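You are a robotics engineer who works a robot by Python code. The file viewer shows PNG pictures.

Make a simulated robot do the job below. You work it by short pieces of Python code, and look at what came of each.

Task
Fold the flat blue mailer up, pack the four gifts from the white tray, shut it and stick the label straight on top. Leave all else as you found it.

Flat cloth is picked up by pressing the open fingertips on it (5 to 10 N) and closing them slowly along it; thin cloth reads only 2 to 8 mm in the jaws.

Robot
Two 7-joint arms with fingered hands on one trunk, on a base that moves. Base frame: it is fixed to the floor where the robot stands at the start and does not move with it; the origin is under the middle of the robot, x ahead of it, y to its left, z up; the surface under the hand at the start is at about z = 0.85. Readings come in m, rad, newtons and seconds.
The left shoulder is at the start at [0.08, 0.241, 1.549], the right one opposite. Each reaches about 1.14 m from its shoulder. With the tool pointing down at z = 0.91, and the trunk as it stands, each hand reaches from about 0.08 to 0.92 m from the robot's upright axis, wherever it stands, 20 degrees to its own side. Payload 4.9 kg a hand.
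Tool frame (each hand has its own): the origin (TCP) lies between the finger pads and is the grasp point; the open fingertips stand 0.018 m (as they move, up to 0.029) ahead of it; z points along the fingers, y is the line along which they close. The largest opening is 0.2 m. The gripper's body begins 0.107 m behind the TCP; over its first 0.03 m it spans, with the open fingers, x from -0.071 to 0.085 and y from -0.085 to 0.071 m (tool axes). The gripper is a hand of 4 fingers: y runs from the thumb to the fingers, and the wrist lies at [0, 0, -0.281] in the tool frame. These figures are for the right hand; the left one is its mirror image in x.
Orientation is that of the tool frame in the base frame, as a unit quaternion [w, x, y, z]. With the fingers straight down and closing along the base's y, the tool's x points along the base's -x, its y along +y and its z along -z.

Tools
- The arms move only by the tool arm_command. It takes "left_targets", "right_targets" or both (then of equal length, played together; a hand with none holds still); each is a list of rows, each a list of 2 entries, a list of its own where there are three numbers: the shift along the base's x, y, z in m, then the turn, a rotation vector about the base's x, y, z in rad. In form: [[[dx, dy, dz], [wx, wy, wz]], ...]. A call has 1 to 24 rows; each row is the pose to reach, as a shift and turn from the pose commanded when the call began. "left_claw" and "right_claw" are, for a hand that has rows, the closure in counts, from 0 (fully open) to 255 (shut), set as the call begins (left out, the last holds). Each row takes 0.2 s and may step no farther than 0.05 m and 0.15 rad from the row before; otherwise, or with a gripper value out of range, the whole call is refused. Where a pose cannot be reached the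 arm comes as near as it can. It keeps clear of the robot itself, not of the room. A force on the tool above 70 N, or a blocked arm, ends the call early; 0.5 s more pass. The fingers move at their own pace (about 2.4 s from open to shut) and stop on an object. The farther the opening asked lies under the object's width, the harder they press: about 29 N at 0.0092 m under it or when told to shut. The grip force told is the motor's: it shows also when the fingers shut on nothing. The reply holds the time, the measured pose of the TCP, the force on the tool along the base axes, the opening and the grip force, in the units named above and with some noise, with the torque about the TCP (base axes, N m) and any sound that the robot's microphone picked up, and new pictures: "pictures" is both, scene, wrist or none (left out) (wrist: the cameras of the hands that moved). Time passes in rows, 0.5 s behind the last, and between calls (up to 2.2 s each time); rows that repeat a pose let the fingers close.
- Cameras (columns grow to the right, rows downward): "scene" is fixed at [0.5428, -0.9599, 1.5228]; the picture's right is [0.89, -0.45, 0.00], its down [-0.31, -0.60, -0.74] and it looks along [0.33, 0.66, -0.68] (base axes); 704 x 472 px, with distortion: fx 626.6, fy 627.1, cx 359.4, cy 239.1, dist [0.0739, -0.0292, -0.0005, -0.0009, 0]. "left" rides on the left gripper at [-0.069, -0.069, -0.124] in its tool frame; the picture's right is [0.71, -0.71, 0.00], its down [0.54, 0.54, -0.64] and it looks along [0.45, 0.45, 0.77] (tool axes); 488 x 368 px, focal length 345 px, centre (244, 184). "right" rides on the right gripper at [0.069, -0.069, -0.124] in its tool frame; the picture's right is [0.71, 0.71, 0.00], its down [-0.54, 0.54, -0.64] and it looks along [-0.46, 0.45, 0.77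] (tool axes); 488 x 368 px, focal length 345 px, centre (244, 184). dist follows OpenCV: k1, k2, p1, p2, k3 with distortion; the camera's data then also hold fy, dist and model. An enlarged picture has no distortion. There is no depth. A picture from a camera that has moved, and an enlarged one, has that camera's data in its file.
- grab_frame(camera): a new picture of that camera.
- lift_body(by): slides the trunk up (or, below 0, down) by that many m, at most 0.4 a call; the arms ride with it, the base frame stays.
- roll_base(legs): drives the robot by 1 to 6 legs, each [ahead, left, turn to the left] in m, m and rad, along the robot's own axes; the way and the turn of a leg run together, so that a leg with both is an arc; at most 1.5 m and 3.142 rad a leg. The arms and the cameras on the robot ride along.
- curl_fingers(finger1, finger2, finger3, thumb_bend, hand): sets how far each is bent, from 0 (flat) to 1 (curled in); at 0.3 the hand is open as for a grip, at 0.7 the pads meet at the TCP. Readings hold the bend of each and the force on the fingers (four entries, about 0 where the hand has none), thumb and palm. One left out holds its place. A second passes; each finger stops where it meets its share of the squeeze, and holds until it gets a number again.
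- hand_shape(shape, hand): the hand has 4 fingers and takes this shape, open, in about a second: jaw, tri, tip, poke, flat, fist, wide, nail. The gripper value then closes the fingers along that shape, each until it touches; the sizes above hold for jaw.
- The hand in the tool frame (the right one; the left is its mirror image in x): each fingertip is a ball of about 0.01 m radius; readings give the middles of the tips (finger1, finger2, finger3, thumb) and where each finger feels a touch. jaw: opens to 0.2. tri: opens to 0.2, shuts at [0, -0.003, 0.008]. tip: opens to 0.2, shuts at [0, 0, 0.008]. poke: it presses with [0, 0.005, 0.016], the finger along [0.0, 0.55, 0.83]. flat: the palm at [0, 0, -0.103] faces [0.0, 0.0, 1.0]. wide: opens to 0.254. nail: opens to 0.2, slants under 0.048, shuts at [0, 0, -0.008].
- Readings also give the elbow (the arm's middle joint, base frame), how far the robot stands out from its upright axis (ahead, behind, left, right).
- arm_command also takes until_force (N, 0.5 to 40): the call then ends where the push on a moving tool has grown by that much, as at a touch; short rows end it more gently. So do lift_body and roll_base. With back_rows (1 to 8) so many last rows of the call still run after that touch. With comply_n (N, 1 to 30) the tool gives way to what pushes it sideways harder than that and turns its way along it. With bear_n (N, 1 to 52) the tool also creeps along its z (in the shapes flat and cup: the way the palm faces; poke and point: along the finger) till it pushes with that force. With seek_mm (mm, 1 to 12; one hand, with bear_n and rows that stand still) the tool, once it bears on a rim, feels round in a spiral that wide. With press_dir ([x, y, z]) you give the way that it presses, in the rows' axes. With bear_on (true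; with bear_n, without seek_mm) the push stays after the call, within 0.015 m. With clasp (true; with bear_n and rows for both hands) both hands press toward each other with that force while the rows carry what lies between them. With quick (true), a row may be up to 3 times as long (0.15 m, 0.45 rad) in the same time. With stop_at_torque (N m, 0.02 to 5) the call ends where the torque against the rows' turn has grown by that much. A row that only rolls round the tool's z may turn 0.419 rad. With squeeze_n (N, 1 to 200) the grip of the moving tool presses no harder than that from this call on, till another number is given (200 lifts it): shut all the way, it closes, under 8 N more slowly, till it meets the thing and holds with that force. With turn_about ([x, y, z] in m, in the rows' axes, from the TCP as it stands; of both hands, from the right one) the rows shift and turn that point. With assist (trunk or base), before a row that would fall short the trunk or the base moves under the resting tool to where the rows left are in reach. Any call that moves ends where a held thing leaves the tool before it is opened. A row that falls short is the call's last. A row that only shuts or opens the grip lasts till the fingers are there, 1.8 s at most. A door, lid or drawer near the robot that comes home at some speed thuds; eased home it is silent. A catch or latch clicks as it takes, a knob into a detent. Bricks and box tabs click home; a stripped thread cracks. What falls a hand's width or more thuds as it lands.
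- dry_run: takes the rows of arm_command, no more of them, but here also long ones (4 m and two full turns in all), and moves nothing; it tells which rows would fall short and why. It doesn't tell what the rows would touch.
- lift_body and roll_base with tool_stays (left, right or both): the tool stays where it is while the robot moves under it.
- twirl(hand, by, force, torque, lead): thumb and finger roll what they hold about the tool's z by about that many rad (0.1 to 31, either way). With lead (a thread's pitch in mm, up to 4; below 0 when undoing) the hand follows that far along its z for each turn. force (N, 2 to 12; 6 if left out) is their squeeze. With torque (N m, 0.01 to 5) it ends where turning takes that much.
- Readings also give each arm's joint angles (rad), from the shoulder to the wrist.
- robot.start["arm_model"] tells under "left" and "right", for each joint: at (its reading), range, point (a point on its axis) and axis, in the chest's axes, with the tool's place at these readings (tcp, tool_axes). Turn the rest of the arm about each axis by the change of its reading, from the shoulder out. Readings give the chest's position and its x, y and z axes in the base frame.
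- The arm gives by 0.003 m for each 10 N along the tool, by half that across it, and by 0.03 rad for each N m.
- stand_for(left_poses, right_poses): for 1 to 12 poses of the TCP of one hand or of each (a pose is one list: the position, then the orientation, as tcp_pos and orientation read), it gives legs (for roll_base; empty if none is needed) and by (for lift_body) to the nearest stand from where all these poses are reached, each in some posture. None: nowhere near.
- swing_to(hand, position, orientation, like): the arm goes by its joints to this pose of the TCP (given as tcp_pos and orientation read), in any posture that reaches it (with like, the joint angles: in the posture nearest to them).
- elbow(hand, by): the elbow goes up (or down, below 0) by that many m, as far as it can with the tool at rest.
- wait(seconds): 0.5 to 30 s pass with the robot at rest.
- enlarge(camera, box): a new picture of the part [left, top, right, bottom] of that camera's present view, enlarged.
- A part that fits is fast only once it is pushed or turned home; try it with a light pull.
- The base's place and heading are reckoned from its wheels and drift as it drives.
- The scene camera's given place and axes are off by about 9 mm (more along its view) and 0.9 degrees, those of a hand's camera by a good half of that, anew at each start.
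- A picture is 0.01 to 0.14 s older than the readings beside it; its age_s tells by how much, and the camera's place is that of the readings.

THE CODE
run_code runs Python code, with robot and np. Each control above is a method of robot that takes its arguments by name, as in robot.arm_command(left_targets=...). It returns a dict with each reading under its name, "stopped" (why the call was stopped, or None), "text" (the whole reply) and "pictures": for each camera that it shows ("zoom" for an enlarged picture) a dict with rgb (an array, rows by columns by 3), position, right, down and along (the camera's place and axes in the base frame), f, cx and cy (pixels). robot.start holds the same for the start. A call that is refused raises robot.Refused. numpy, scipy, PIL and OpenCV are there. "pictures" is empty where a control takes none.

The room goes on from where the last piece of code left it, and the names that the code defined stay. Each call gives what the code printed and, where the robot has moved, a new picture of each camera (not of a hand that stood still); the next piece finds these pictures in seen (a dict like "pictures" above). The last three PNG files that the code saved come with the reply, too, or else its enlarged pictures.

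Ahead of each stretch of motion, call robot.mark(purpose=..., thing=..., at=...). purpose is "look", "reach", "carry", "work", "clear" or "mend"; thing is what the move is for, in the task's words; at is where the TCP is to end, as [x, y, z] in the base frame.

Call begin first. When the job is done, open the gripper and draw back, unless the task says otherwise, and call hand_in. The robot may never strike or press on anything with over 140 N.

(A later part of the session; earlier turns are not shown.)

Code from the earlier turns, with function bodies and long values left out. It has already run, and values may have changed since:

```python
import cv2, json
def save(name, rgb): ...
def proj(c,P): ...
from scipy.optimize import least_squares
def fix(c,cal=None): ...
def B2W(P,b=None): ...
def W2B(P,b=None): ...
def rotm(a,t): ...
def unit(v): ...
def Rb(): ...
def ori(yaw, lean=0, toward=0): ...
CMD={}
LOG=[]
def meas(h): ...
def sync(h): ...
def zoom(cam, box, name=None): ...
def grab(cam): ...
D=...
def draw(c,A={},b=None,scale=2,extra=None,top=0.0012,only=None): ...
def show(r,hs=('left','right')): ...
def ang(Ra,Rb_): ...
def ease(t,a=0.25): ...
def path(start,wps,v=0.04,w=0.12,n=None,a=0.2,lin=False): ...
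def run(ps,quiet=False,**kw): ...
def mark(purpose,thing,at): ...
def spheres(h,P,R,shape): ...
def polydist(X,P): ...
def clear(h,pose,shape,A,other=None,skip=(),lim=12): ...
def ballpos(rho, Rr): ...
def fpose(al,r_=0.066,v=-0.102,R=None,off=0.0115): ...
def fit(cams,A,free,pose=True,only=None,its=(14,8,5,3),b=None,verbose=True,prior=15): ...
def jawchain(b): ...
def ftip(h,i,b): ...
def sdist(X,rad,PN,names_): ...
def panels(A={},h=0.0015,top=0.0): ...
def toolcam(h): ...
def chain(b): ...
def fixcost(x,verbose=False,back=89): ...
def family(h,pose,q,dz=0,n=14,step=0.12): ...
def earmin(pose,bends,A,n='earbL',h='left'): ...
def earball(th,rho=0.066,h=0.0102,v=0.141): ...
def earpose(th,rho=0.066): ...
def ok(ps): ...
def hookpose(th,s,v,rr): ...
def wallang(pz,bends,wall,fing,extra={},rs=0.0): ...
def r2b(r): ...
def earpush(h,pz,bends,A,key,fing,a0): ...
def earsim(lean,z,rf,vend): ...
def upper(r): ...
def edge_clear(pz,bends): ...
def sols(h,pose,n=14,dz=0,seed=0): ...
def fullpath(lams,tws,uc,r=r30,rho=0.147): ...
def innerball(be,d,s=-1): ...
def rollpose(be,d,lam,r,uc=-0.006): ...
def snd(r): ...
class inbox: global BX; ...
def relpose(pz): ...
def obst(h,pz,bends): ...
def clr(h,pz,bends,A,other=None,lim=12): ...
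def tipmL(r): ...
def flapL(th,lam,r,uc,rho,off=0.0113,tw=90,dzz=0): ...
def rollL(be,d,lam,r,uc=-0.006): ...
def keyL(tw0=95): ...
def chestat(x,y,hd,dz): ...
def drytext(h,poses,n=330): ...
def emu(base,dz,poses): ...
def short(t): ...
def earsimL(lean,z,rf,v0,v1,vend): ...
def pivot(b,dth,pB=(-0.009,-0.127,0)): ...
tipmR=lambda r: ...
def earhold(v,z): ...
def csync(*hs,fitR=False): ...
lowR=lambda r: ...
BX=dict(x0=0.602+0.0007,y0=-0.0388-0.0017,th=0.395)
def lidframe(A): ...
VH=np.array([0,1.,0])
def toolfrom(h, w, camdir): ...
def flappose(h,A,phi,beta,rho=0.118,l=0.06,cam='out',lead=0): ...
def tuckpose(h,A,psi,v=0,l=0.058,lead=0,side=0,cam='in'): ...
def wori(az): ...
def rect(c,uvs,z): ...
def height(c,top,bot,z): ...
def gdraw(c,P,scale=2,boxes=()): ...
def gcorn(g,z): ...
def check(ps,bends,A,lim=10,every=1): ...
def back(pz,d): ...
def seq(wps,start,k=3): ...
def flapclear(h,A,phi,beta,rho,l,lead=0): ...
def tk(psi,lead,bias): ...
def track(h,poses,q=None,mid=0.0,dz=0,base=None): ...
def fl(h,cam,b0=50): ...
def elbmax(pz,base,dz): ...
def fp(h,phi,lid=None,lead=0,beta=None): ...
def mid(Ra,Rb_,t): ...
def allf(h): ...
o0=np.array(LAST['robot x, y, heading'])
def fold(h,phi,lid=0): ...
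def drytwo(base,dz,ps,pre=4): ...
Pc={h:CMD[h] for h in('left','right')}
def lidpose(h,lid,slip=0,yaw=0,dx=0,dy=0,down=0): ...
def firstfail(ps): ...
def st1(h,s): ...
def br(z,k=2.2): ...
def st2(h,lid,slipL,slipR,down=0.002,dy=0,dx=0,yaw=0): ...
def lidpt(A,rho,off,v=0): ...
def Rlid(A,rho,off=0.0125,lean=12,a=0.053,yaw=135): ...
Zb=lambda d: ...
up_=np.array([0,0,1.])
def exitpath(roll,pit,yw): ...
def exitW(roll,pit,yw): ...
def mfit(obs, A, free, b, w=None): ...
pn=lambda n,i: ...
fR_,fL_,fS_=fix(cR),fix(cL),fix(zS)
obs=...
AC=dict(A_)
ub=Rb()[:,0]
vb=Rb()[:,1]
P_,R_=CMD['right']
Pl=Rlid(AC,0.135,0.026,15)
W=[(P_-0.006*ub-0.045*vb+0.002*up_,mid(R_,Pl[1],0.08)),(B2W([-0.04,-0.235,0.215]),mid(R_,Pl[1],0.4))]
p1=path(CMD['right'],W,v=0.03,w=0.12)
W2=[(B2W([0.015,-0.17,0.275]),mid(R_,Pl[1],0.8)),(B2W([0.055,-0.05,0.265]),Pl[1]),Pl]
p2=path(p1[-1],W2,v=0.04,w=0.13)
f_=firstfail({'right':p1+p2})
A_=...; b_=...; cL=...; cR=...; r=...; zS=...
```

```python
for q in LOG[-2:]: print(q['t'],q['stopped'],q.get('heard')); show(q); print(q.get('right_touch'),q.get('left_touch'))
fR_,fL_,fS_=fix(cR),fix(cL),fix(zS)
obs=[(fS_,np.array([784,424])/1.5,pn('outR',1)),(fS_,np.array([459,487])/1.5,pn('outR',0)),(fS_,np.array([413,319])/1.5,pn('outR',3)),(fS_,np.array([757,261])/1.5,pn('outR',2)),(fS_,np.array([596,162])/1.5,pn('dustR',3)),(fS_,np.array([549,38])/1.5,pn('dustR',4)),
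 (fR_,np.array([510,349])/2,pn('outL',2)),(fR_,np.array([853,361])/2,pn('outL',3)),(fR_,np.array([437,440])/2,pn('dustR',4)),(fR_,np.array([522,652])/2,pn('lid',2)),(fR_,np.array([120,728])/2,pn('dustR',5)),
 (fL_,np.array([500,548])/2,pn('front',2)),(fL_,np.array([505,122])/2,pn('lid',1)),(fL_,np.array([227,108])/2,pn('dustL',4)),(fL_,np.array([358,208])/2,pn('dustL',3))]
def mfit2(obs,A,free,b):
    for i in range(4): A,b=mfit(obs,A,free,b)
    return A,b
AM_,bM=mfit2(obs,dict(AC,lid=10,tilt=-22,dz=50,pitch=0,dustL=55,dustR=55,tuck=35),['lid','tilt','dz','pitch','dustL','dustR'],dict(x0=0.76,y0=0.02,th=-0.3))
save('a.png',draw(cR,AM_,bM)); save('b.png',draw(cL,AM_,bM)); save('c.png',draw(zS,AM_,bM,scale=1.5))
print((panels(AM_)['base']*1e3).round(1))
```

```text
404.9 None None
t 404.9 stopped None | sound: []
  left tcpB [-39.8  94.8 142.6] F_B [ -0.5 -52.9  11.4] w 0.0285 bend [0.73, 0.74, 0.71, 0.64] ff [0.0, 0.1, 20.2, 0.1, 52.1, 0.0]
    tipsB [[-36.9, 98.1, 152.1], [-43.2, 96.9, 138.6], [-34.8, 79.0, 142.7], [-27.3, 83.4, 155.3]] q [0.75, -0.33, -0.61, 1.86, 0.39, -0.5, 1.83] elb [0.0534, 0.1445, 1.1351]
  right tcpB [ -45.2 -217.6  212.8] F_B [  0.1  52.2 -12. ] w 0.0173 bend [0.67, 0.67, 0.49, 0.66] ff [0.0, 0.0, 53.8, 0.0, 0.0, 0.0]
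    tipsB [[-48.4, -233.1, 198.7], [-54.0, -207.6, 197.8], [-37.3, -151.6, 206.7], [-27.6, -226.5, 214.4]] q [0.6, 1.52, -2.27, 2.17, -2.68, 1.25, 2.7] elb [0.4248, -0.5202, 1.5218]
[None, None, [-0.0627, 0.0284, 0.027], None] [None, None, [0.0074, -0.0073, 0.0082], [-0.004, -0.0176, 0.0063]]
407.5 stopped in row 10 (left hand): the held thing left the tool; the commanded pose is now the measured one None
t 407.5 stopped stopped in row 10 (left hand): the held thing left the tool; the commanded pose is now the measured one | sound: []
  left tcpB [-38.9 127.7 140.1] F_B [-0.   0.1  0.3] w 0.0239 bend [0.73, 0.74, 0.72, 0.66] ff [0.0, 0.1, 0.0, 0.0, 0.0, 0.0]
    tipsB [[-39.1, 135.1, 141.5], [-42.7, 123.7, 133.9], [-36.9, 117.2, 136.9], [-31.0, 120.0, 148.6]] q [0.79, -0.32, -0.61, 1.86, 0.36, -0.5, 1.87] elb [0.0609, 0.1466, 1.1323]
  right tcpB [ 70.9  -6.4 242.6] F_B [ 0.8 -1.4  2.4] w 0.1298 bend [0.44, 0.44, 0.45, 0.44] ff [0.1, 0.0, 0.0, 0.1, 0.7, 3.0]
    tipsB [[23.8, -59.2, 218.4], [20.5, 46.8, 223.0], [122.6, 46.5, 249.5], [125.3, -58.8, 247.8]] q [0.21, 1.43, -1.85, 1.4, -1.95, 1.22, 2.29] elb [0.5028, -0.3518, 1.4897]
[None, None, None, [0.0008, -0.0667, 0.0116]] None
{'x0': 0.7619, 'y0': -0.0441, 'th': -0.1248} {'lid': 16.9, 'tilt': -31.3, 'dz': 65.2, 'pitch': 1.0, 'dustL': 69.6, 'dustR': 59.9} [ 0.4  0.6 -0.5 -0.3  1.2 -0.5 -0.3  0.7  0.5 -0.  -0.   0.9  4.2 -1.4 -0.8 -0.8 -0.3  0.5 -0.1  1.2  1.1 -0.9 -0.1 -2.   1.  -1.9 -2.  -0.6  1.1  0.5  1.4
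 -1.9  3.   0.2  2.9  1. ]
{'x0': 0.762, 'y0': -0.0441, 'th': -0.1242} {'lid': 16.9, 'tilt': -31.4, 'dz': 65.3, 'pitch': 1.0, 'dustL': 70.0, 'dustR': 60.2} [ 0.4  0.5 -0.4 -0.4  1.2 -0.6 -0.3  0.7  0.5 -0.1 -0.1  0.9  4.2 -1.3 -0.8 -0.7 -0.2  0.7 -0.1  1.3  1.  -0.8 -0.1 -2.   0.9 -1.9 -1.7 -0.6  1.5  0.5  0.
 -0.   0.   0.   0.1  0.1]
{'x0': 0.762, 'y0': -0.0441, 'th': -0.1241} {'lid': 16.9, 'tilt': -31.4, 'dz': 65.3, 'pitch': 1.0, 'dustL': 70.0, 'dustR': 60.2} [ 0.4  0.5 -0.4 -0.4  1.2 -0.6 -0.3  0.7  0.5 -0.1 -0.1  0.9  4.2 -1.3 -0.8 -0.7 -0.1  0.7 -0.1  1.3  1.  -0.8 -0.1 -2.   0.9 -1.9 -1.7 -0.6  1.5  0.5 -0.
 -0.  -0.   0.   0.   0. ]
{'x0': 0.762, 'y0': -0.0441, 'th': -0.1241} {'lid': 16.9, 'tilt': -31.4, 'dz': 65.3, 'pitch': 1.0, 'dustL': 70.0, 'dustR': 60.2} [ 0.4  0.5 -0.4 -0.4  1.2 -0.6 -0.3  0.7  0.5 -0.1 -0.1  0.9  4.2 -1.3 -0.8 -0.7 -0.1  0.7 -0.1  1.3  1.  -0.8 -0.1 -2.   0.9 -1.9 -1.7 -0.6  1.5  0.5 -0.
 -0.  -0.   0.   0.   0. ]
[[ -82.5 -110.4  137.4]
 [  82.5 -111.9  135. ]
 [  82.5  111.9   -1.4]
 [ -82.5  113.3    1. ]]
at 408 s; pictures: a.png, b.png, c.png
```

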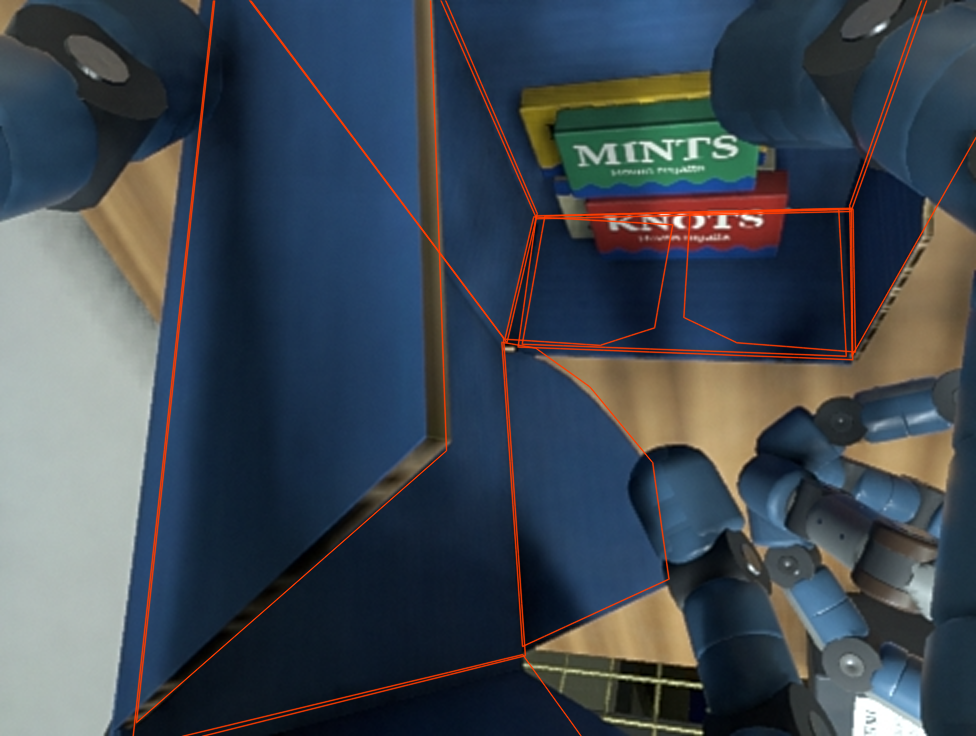

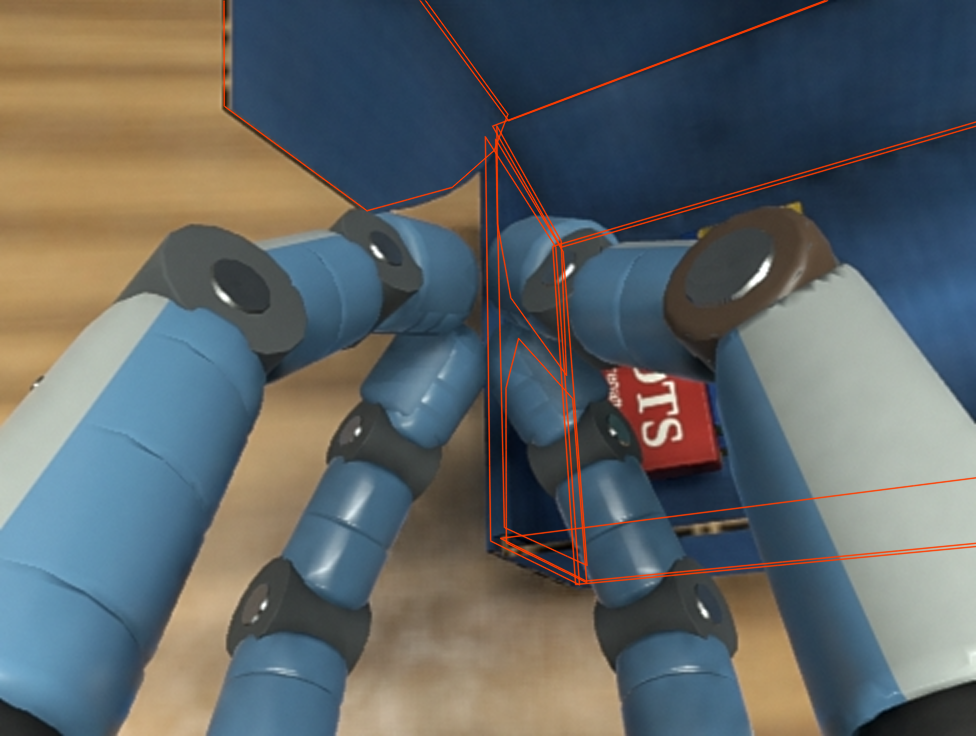

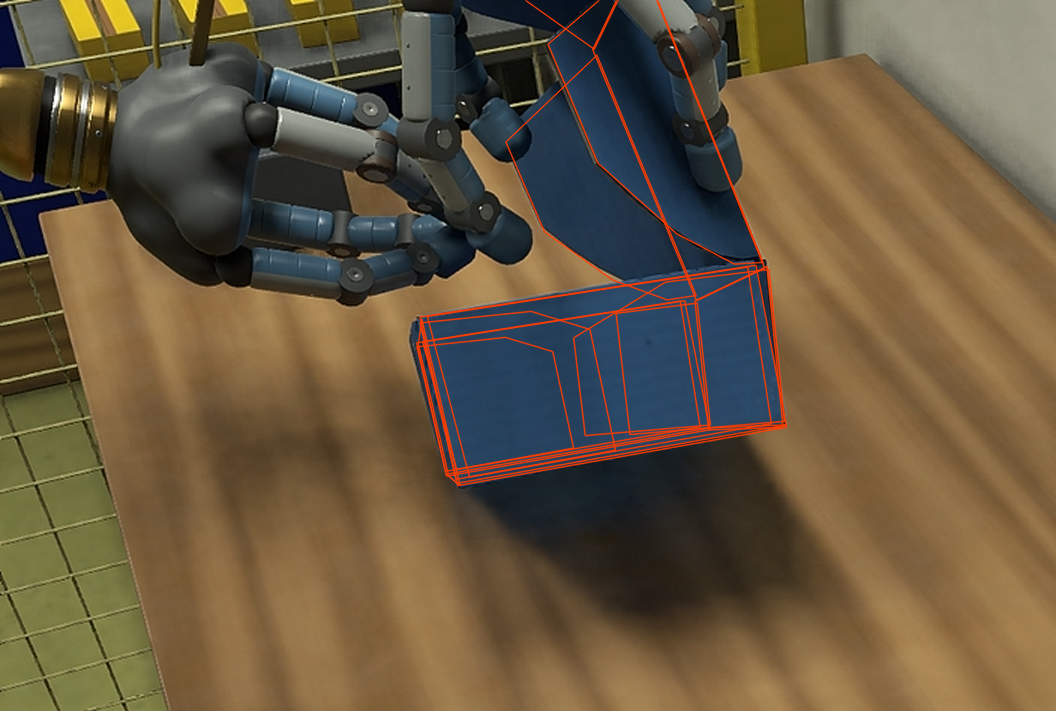

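```python
for h in Pc: sync(h)
csync('left','right')
fR_=fix(cR)
base=panels(AM_)['base']; piv=B2W((base[2]+base[3])/2,bM); axis=unit(B2W(base[2],bM)-B2W(base[3],bM)); print(piv,axis)
def rotp(pz,deg,rot=None):
    M=rotm(axis,np.radians(deg)); return piv+M@(pz[0]-piv),(M if rot is None else rotm(axis,np.radians(rot)))@pz[1]
bF=dict(x0=piv[0]+0.131*np.sin(bM['th']),y0=piv[1]-0.131*np.cos(bM['th']),th=bM['th']); print(bF)
AO=dict(AM_,tilt=0,dz=0,pitch=0,tuck=35)
with inbox(bM):
    for t_ in(25,35,45): print(t_,clear('right',meas('right'),[0.44]*4,dict(AM_,tuck=t_),lim=25))
    print(clear('left',meas('left'),[0.72]*4,AM_,lim=40))
    Pt,Rt=meas('right'); print('in tool frame'); 
    for n in('lid','tuck','dustR'): print(n,((B2W(panels(dict(AM_,tuck=35))[n])-Pt)@Rt*1e3).round(0).tolist())
pr=[rotp(CMD['right'],31.4*s) for s in ease(np.arange(1,15)/14,0.25)]; print(firstfail({'right':pr}))
with inbox(bF): print((W2B(pr[-1][0])*1e3).round(0),clr('right',pr[-1],[0.44]*4,AO,lim=25),(W2B(meas('left')[0])*1e3).round(0))
```

```text
[0.7759 0.0676 0.8503] [ 0.9911 -0.1326 -0.0145]
{'x0': np.float64(0.7596983120809241), 'y0': np.float64(-0.062367320998486284), 'th': np.float64(-0.12412999728004293)}
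25 ['f4.2-lid 7', 'body-tuck -15', 'f4.2-dustR -1', 'f1.2-inR 24']
35 ['f4.2-lid 7', 'body-tuck -11', 'f4.2-dustR -1', 'f1.2-inR 24']
45 ['f4.2-lid 7', 'body-tuck -6', 'f4.2-dustR -1', 'f1.2-inR 24']
['f3.1-front 29']
in tool frame
lid [[2.0, -85.0, 61.0], [-88.0, 105.0, 177.0], [-138.0, 166.0, 38.0], [-47.0, -24.0, -77.0]]
tuck [[-49.0, -21.0, -75.0], [-136.0, 163.0, 36.0], [-122.0, 196.0, -7.0], [-117.0, 199.0, -20.0], [-111.0, 192.0, -30.0], [-37.0, 37.0, -125.0], [-34.0, 25.0, -126.0], [-35.0, 13.0, -119.0]]
dustR [[1.0, -84.0, 58.0], [17.0, -82.0, 49.0], [35.0, -72.0, 20.0], [49.0, -56.0, -26.0], [31.0, -34.0, -75.0], [-46.0, -26.0, -74.0]]
{}
[ 27. -81. 154.] ['f4.2-lid 9', 'body-tuck -12', 'f4.2-dustR -2', 'f1.2-inR 23'] [-51. 183. 140.]
at 408 s; pictures: scene
```

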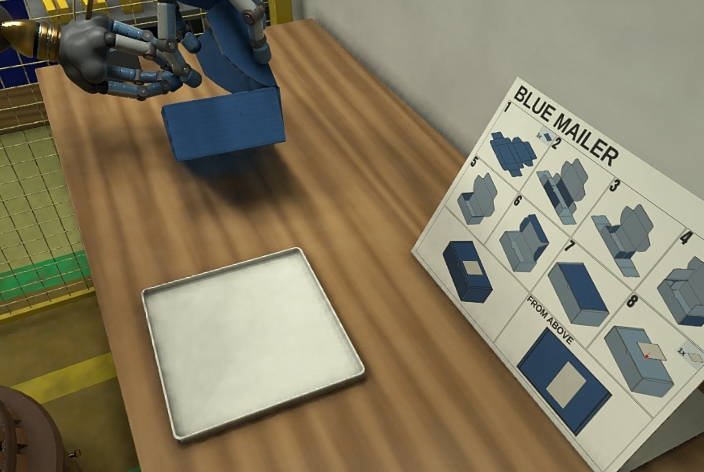

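```python
X,rad,N=spheres('left',*meas('left'),[0.72]*4)
for d_ in(5,10,15,20,25,31):
    M=rotm(axis,np.radians(-d_)); Xb=W2B(piv+(X-piv)@M.T,bM)
    print(d_,min((round(float((polydist(Xb,P)-rad).min()*1e3)),n) for n,P in panels(AM_).items()))
axis=unit(axis*[1,1,0])
pr=[rotp(CMD['right'],31.0*k/20) for k in range(1,21)]
mark('mend','mailer',pr[-1][0])
r=run({'right':pr[:11]},until_force=6,pictures='both'); snd(r); print(r.get('right_touch'))
```

```text
5 (34, 'front')
10 (36, 'front')
15 (37, 'inL')
20 (37, 'outL')
25 (38, 'outL')
31 (41, 'outL')
t 411.8 stopped None | sound: []
  right tcpB [ 81.6 -72.6 200.5] F_B [ 1.6 -1.6  1.3] w 0.129 bend [0.44, 0.44, 0.44, 0.44] ff [0.1, 0.0, 0.0, 0.0, 0.0, 1.6]
    tipsB [[32.8, -117.1, 165.5], [30.4, -16.7, 199.9], [134.0, -23.1, 218.6], [134.3, -123.0, 186.7]] q [0.51, 1.31, -1.85, 1.53, -1.98, 0.94, 2.17] elb [0.444, -0.4705, 1.4385]
    right off by [-1.1 -0.8 -0.8] mm 0.013 rad
sound: []
None
at 412 s; pictures: scene, right, left
```

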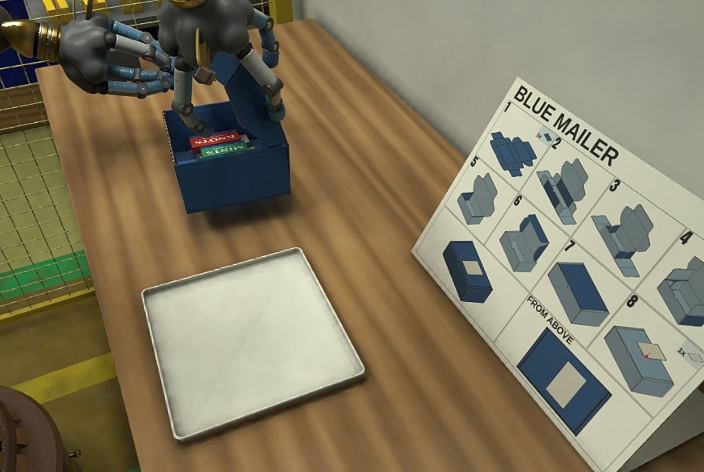

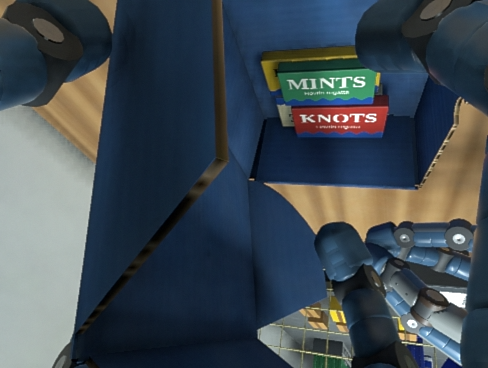

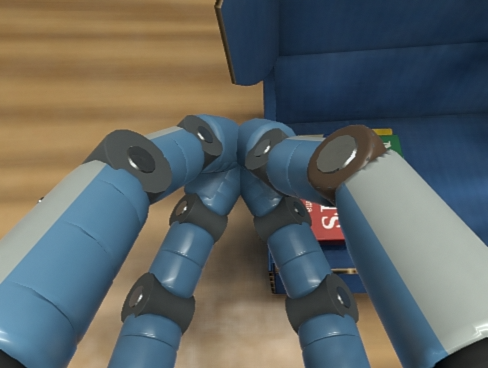

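```python
r=run({'right':pr[11:]},until_force=5,pictures='both'); snd(r); print(r.get('right_touch'))
cS=r['pictures']['scene']; cR=r['pictures']['right']; cL=grab('left'); zS=zoom('scene',[130,20,340,270])
save('a.png',draw(cR,AO,bF)); save('b.png',draw(cL,AO,bF)); save('c.png',draw(zS,AO,bF,scale=1.5))
```

```text
t 415.4 stopped None | sound: []
  right tcpB [  91.4 -114.3  154.6] F_B [ 0.7  0.2 -0.5] w 0.129 bend [0.44, 0.44, 0.44, 0.44] ff [0.1, 0.0, 0.0, 0.0, 0.0, 0.4]
    tipsB [[40.7, -149.3, 112.2], [40.8, -59.7, 169.1], [144.9, -70.5, 181.7], [142.9, -160.2, 127.3]] q [0.69, 1.16, -1.85, 1.48, -1.85, 0.72, 1.88] elb [0.3812, -0.5143, 1.3803]
    right off by [ 0.4  0.4 -0.4] mm 0.011 rad
sound: []
None
at 415 s; pictures: scene, right, a.png, b.png, c.png
```

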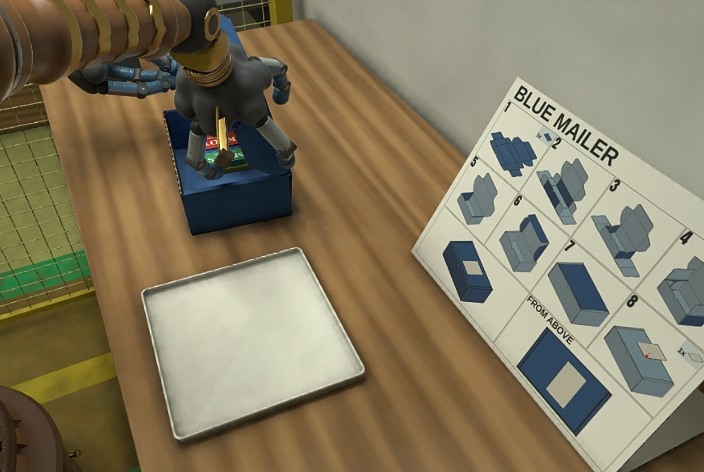

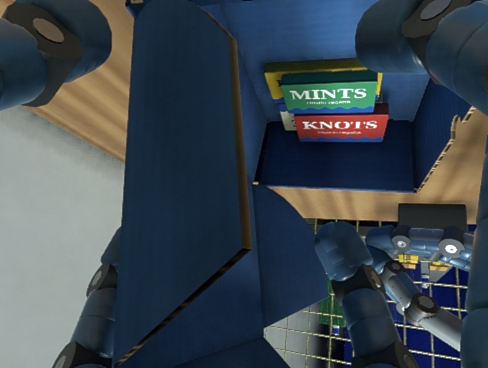

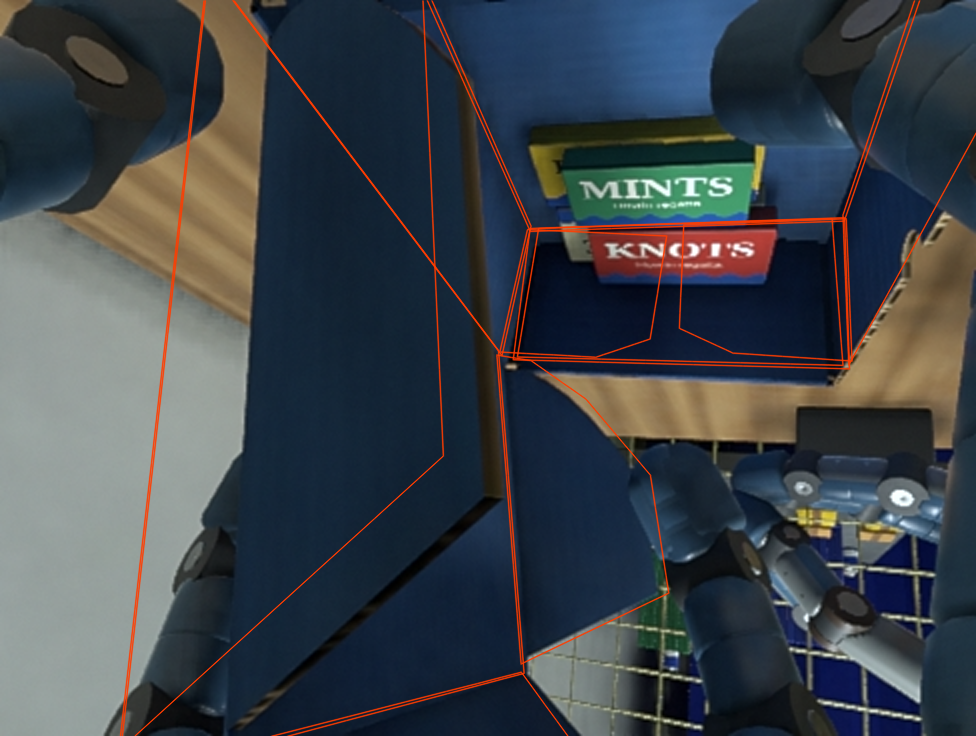

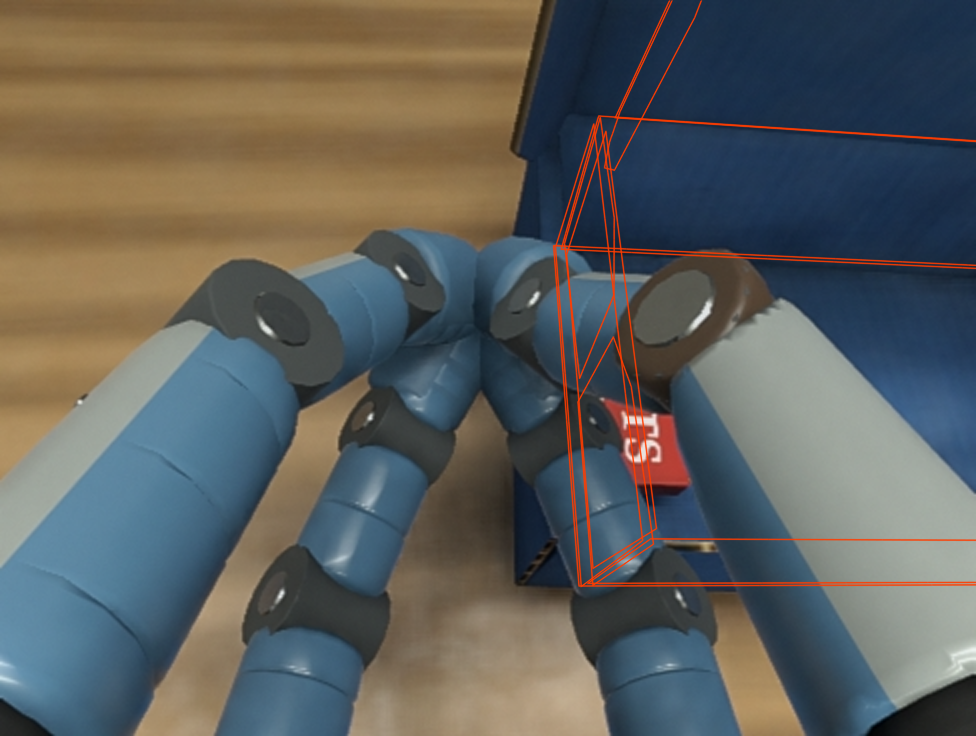

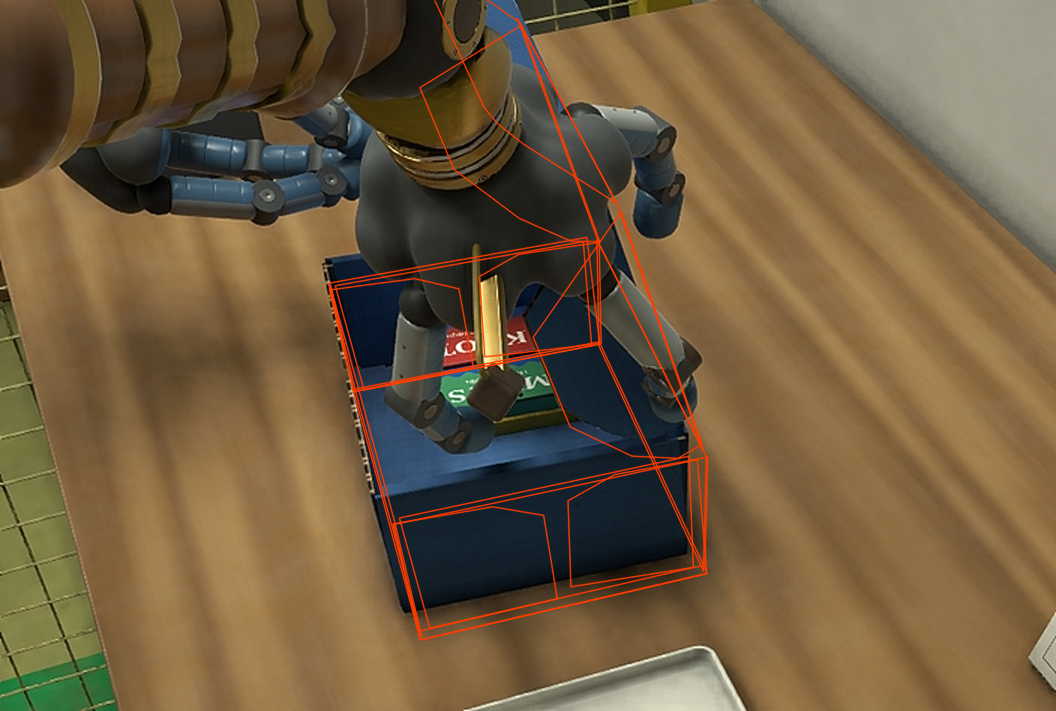

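```python
fR_,fL_,fS_=fix(cR),fix(cL),fix(zS)
obs=[(fS_,np.array([687,552])/1.5,pn('outR',1)),(fS_,np.array([403,611])/1.5,pn('outR',0)),(fS_,np.array([373,499])/1.5,pn('outR',3)),(fS_,np.array([325,260])/1.5,pn('outL',3)),
 (fR_,np.array([510,367])/2,pn('outL',2)),(fR_,np.array([835,382])/2,pn('outL',3)),(fR_,np.array([491,497])/2,pn('dustR',4)),(fR_,np.array([527,656])/2,pn('lid',2)),(fR_,np.array([232,730])/2,pn('dustR',5)),(fR_,np.array([466,80])/2,pn('dustR',3)),(fR_,np.array([665,590])/2,pn('dustL',4)),
 (fL_,np.array([517,583])/2,pn('outL',0)),(fL_,np.array([565,116])/2,pn('lid',1))]
AO,bF=mfit2(obs,dict(AO,back=86,front=89),['lid','back','dustL','dustR'],dict(x0=0.76,y0=-0.04,th=-0.14))
A_,b_=fit([cR,cL,cS],AO,['lid','tuck','dustL','dustR'],b=bF,prior=5,its=(5,4,3))
BX.update(bF); save('a.png',draw(cR,AO)); save('b.png',draw(cL,AO)); save('c.png',draw(zS,AO,scale=1.5))
X,rad,N=spheres('right',*meas('right'),[0.44]*4); Hh,rh,dh=lidframe(AO); Xb=W2B(X)-Hh
for i in (3,7,11,16,20,24,29,33,37,42,46,50): print(N[i],'rho %.0f d %.0f v %.0f'%(Xb[i]@rh*1e3,Xb[i]@dh*1e3,Xb[i][1]*1e3))
```

```text
{'x0': 0.7613, 'y0': -0.0405, 'th': -0.152} {'lid': 17.3, 'back': 84.8, 'dustL': 71.8, 'dustR': 54.2} [ 0.6  0.9  0.3  1.   1.   0.3  0.4  0.6  4.1  2.4 -0.8  1.3  0.9 -0.6  0.1  6.2 -0.5  0.6 -0.  -1.   0.1  1.1 -0.1 -1.6  0.7 -3.7  0.1 -0.2  0.4 -1.2]
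{'x0': 0.7612, 'y0': -0.0404, 'th': -0.1527} {'lid': 17.3, 'back': 84.8, 'dustL': 72.4, 'dustR': 54.0} [ 0.5  0.9  0.2  1.   0.9  0.3  0.4  0.6  4.1  2.4 -0.8  1.3  0.8 -0.5  0.   6.2 -0.4  0.7 -0.1 -1.1  0.2  1.1 -0.2 -1.6  0.8 -3.7 -0.  -0.   0.1 -0. ]
{'x0': 0.7612, 'y0': -0.0404, 'th': -0.1527} {'lid': 17.3, 'back': 84.8, 'dustL': 72.6, 'dustR': 54.0} [ 0.5  0.9  0.2  1.   0.9  0.3  0.4  0.6  4.1  2.4 -0.8  1.3  0.8 -0.5 -0.   6.2 -0.4  0.7 -0.1 -1.1  0.2  1.1 -0.2 -1.6  0.8 -3.7  0.  -0.   0.  -0. ]
{'x0': 0.7612, 'y0': -0.0404, 'th': -0.1528} {'lid': 17.3, 'back': 84.8, 'dustL': 72.6, 'dustR': 54.0} [ 0.5  0.9  0.2  1.   0.9  0.3  0.4  0.6  4.1  2.4 -0.8  1.3  0.8 -0.5 -0.   6.2 -0.4  0.7 -0.1 -1.1  0.2  1.1 -0.2 -1.6  0.8 -3.7  0.  -0.   0.   0. ]
fit {'x0': 0.7622, 'y0': -0.0352, 'th': -0.159} {'lid': 16.9, 'tuck': 36.0, 'dustL': 70.3, 'dustR': 52.5} n 352 med 1.13 mm
f1.0 rho 110 d 125 v -167
f1.1 rho 78 d 112 v -144
f1.2 rho 54 d 104 v -127
f2.0 rho 172 d 90 v -57
f2.1 rho 133 d 82 v -47
f2.2 rho 105 d 76 v -38
f3.0 rho 163 d -36 v -92
f3.1 rho 125 d -29 v -78
f3.2 rho 98 d -26 v -67
f4.0 rho 101 d -1 v -202
f4.1 rho 70 d 1 v -175
f4.2 rho 47 d 2 v -156
at 415 s; pictures: a.png, b.png, c.png
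```

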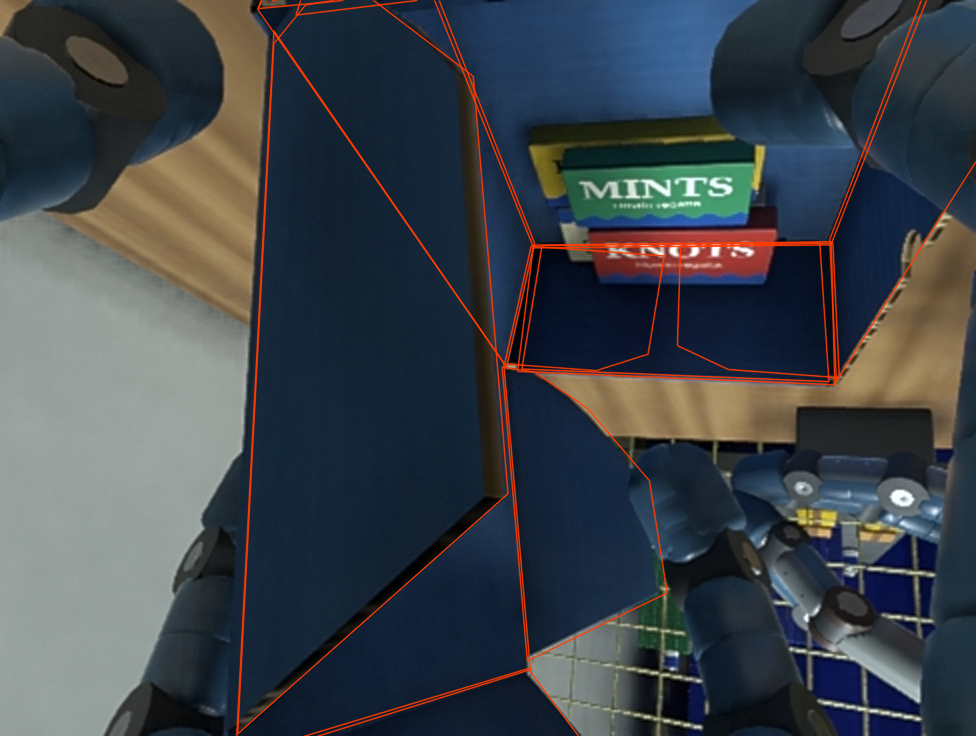

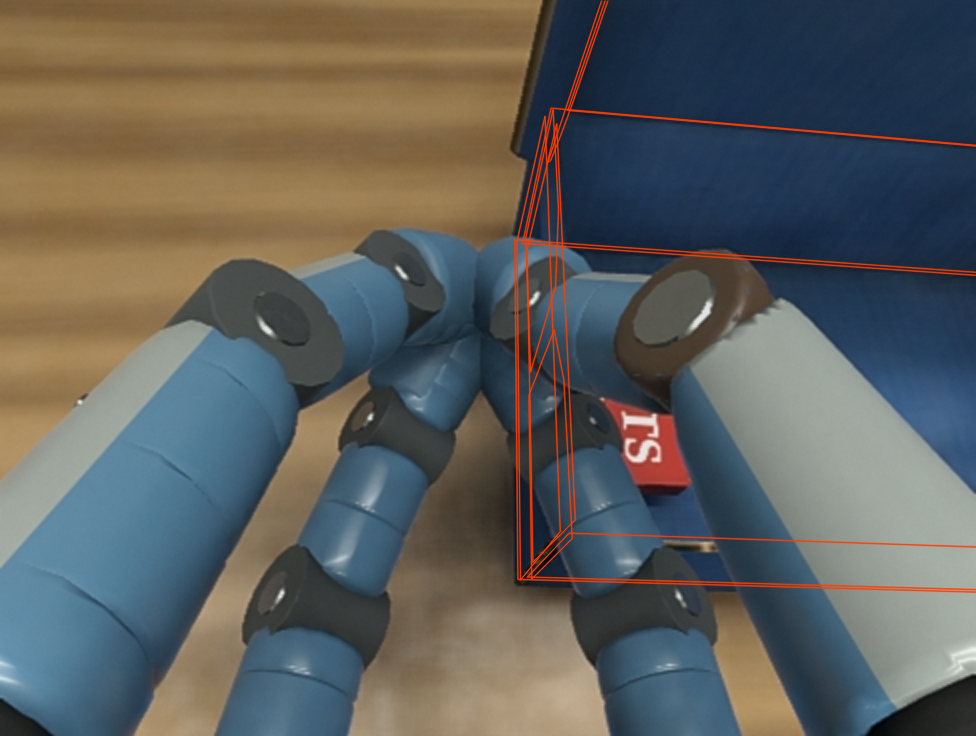

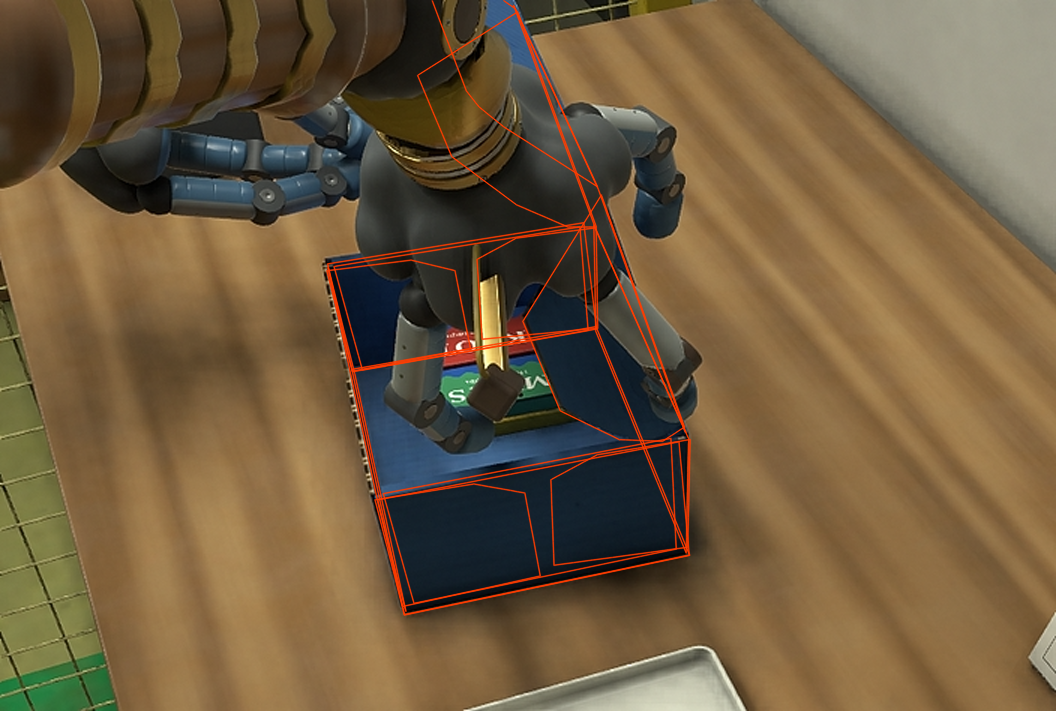

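```python
z1=zoom('right',[235,160,325,230]); z2_=zoom('left',[235,20,335,130]); z3=zoom('right',[240,95,440,200])
for n,z in(('a.png',z1),('b.png',z2_),('c.png',z3)): save(n,cv2.resize(br(z,2.8),None,fx=2,fy=2,interpolation=cv2.INTER_CUBIC))
```

```text
at 415 s; pictures: a.png, b.png, c.png
```

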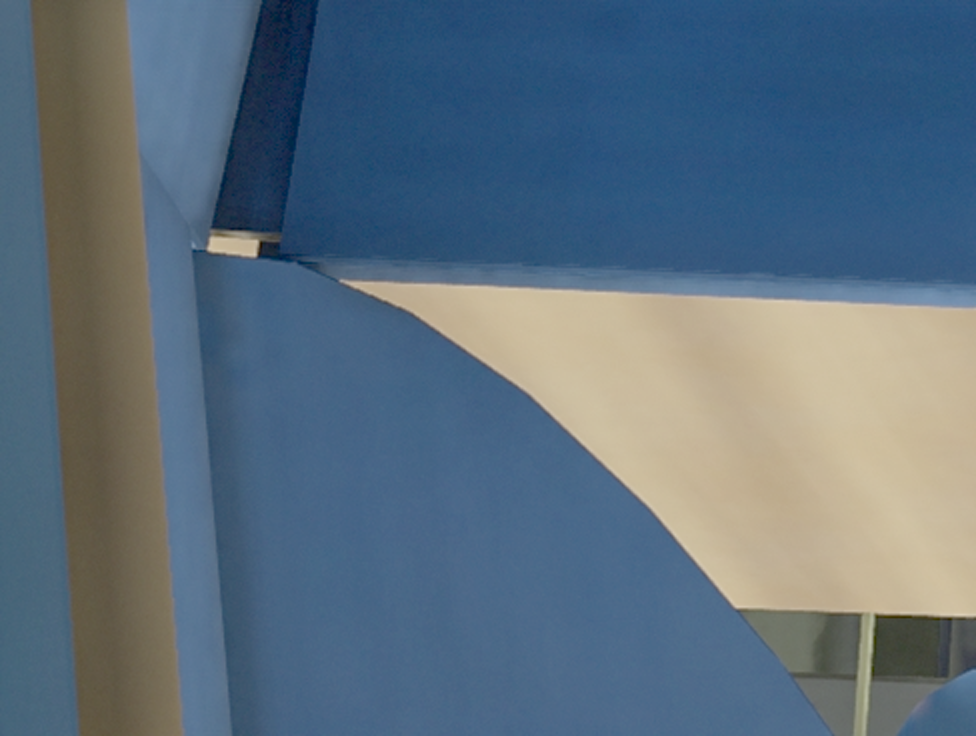

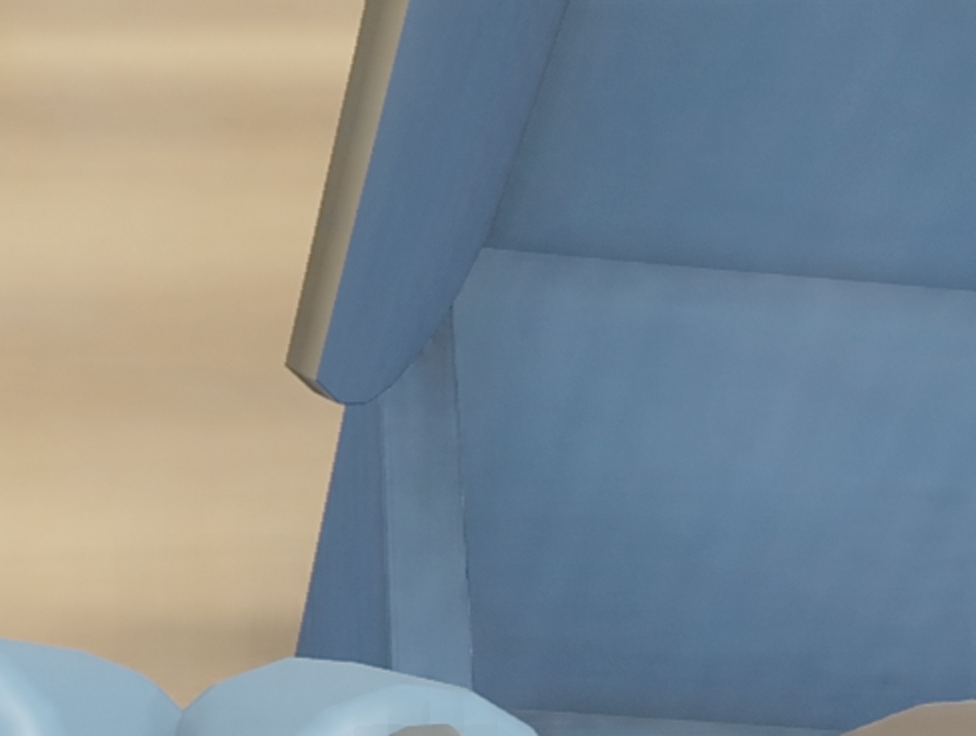

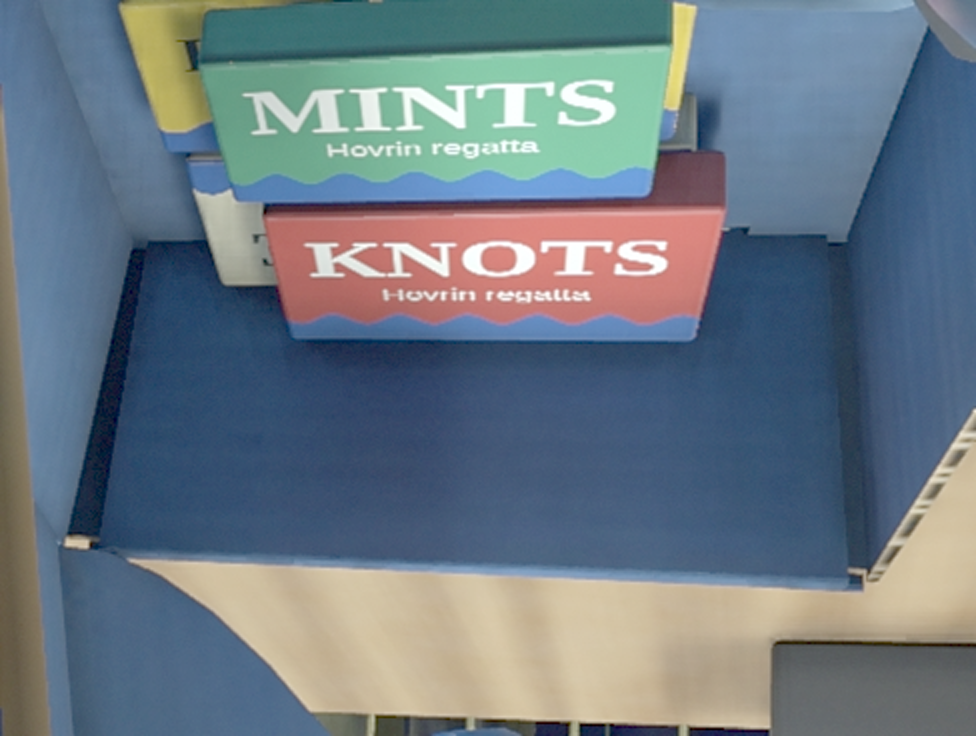

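```python
BX.update(x0=0.762,y0=-0.038,th=-0.155); AO.update(back=85,lid=17,dustL=68,dustR=53,tuck=35,front=89)
RC=0.052
def cageR(h,yaw,kap,lam=15):
    sg=1 if h=='left' else -1
    return rotm([0,-1,0],np.radians(kap))@rotm([-sg,0,0],np.radians(lam))@ori(yaw)
def cage(h,A,phi,yaw,kap,rhoC=0.128,offC=0.0123,lam=15,info=False):
    sg=1 if h=='left' else -1; Hh_,rh_,dh_=lidframe(A); R=cageR(h,yaw,kap,lam)
    T=np.array([[RC,0,.008],[0,RC,.008],[-RC,0,.008],[0,-RC,.008]])@R.T
    iA=T[:,0].argmin(); iC=(sg*T[:,1]).argmin(); dA=T[iA]-T[iC]
    C=Hh_+rhoC*rh_-offC*dh_; d=(C+dA-Hh_)@dh_; p=np.radians(phi)
    s=(0.0123+d*np.cos(p))/np.sin(p)
    C=C+VH*(sg*(D['vl']+s)-dA[1]); P=C-T[iC]
    if info: print('   A rho %.0f d %.0f s %.0f z %.0f  C v %.0f'%(((C+dA-Hh_)@rh_)*1e3,d*1e3,s*1e3,(C+dA)[2]*1e3,C[1]*1e3))
    return B2W(P),Rb()@R
LID=[17,27,37,47,57]; KAP=[0,4,10,17,24]
for l_,k_ in zip(LID,KAP): cage('left',dict(AO,lid=l_),97,0,k_,info=True); print('     ',clr('left',cage('left',dict(AO,lid=l_),97,0,k_),[0.532]*4,dict(AO,lid=l_,dustL=97,dustR=97),lim=14))
cage('left',AO,45,0,0,offC=0.02,info=True)
for h in('left','right'):
    for yaw in(0,90,180,270):
        W=[cage(h,AO,45,yaw,0,offC=0.02)]+[cage(h,dict(AO,lid=l_),97,yaw,k_) for l_,k_ in zip(LID,KAP)]
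        pp=path(CMD[h],[W[0]],n=12,a=0)+W[1:]; o=track(h,pp,mid=0.004)
        cam=(Rb().T@W[0][1]@[1 if h=='right' else -1,-1,0]).round(1)
        print(h,yaw,'cam',cam[:2],'turn %.0f'%np.degrees(ang(CMD[h][1],W[0][1])),firstfail({h:pp}),o[11][0].round(2),'%.2f'%o[11][2],o[-1][0].round(2),'%.2f'%o[-1][2])
```

```text
A rho 126 d 41 s 7 z 196  C v 77
      ['f1.2-lid 1', 'f1.1-tuck 5', 'f4.2-dustL 1']
   A rho 131 d 41 s 7 z 188  C v 77
      ['f1.2-lid 1', 'f1.1-tuck 8', 'f4.2-dustL 1']
   A rho 135 d 41 s 7 z 174  C v 77
      ['f1.2-lid 1', 'f1.1-tuck 10', 'f4.2-dustL 1']
   A rho 138 d 41 s 7 z 157  C v 77
      ['f1.2-lid 1', 'f1.1-tuck 12', 'f4.2-dustL 1']
   A rho 141 d 40 s 7 z 137  C v 77
      ['f1.2-lid 1', 'f1.1-tuck 13', 'f4.2-dustL 1']
   A rho 126 d 34 s 51 z 198  C v 121
left 0 cam [-1. -1.] turn 138 {} [ 0.46  0.9  -0.87  1.03  0.9  -1.62  0.25] 0.38 [ 0.92  0.53 -1.24  1.69  0.61 -1.36  0.33] 0.65
left 90 cam [ 1. -1.] turn 77 {} [ 0.46  0.9  -0.86  1.03  0.89 -1.63  1.81] 0.38 [ 0.89  0.49 -1.17  1.69  0.58 -1.39  1.87] 0.62
left 180 cam [1. 1.] turn 83 {} [-0.09  0.79  0.33  1.03  0.03 -1.83  2.98] 0.03 [-0.72  0.4   0.97  1.69  0.05 -1.6   2.79] 0.21
left 270 cam [-1.  1.] turn 147 {'l': (6, 'joint 1, 7 at its end ')} [ 1.87 -1.15 -1.38  1.48 -1.13 -1.65  3.  ] 0.00 [ 1.87 -1.15 -1.13  1.81 -0.6  -1.37  3.  ] 0.00
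right 0 cam [-1.  1.] turn 125 {'r': (11, 'joint 5, 7 at its end ')} [-0.16  0.71  0.18  1.14 -2.86  1.82  3.  ] 0.00 [-0.7   0.29  0.64  1.73 -2.86  1.52  3.  ] 0.00
right 90 cam [-1. -1.] turn 40 {} [ 0.5   1.22 -1.61  1.11 -1.65  1.23  2.19] 0.78 [ 0.78  1.   -1.76  1.71 -2.4   1.05  2.63] 0.37
right 180 cam [ 1. -1.] turn 60 {} [ 0.5   1.26 -1.67  1.11 -1.6   1.19  0.62] 0.81 [ 0.73  1.16 -1.89  1.71 -2.34  0.93  1.2 ] 0.52
right 270 cam [1. 1.] turn 147 {} [ 0.5   1.26 -1.67  1.11 -1.6   1.19 -0.95] 0.82 [ 0.73  1.16 -1.89  1.71 -2.34  0.93 -0.36] 0.52
at 415 s; pictures: scene
```

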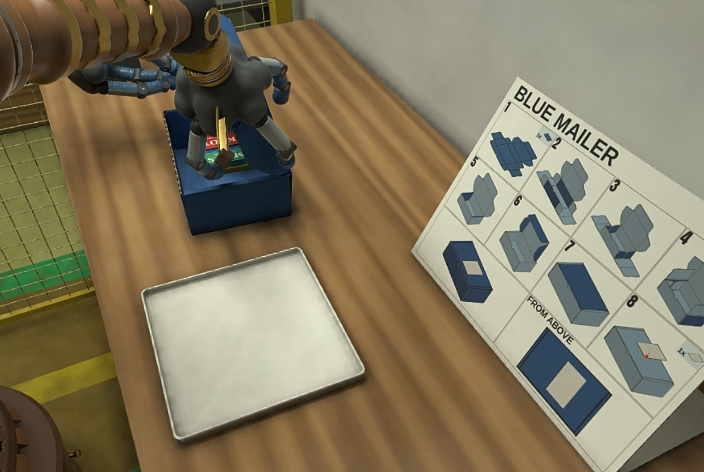

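```python
RHOC=0.11; ub=Rb()[:,0]; vb=Rb()[:,1]
def pre(h,out):
    P,R=cage(h,AO,48,90,0,rhoC=RHOC,offC=0.024); return (P+(1 if h=='left' else -1)*out*vb,R)
P_,R_=CMD['right']; PR=pre('right',0.015); PLf=pre('left',0.01)
w1=(P_-0.06*R_[:,2],R_); w2=(P_-0.115*R_[:,2]-0.03*vb,R_); w3=(P_-0.12*R_[:,2]-0.105*vb+0.01*ub,mid(R_,PR[1],0.3))
p1=path(CMD['right'],[w1,w2,w3],v=0.03,w=0.1)
p2=path(w3,[(PR[0]-0.04*vb+0.02*up_,mid(R_,PR[1],0.85)),PR],v=0.025,w=0.1)
PL_,RL_=CMD['left']
pl=path(CMD['left'],[(B2W([-0.03,0.225,0.185]),mid(RL_,PLf[1],0.3)),(B2W([0.06,0.25,0.215]),mid(RL_,PLf[1],0.8)),PLf],v=0.035,w=0.13)
print(len(p1),len(p2),len(pl),firstfail({'right':p1+p2}),firstfail({'left':pl}))
for p in p1: print(clr('right',p,[0.44]*4,AO,lim=22))
print()
for p in p2: print(clr('right',p,[0.5]*4,AO,lim=22))
print()
for p in pl: print(clr('left',p,[0.53]*4,AO,lim=22),'%.2f'%elbmax(p,o0,0))
```

```text
9 8 14 {} {}
['f3.2-lid 13', 'body-tuck 13', 'f4.2-dustR 19']
['f3.2-lid 11', 'f3.1-tuck 13']
['f3.2-lid 9', 'f3.2-tuck 10', 'f3.2-dustR 16']
['f3.2-lid 14', 'f3.2-tuck 14', 'f3.2-dustR 17']
[]
[]
[]
[]
[]

[]
[]
[]
[]
[]
[]
['f2.2-lid 15', 'f2.1-tuck 21', 'f2.2-dustR 15']
['f2.2-lid 13', 'f2.1-tuck 20', 'f1.2-dustR 12']

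['f3.1-front 14', 'f3.2-earfL 16', 'f4.2-dustL 17', 'f3.2-outL 13', 'f3.2-inL 12'] 0.52
['f4.2-dustL 10'] 0.54
['f4.2-dustL 11'] 0.56
[] 0.57
[] 0.58
[] 0.58
[] 0.56
[] 0.55
[] 0.52
[] 0.50
[] 0.46
[] 0.41
['f4.2-lid 14', 'f4.1-tuck 19', 'f4.2-dustL 14'] 0.38
['f4.2-lid 13', 'f4.1-tuck 20', 'f4.2-dustL 13'] 0.36
at 415 s; pictures: scene
```

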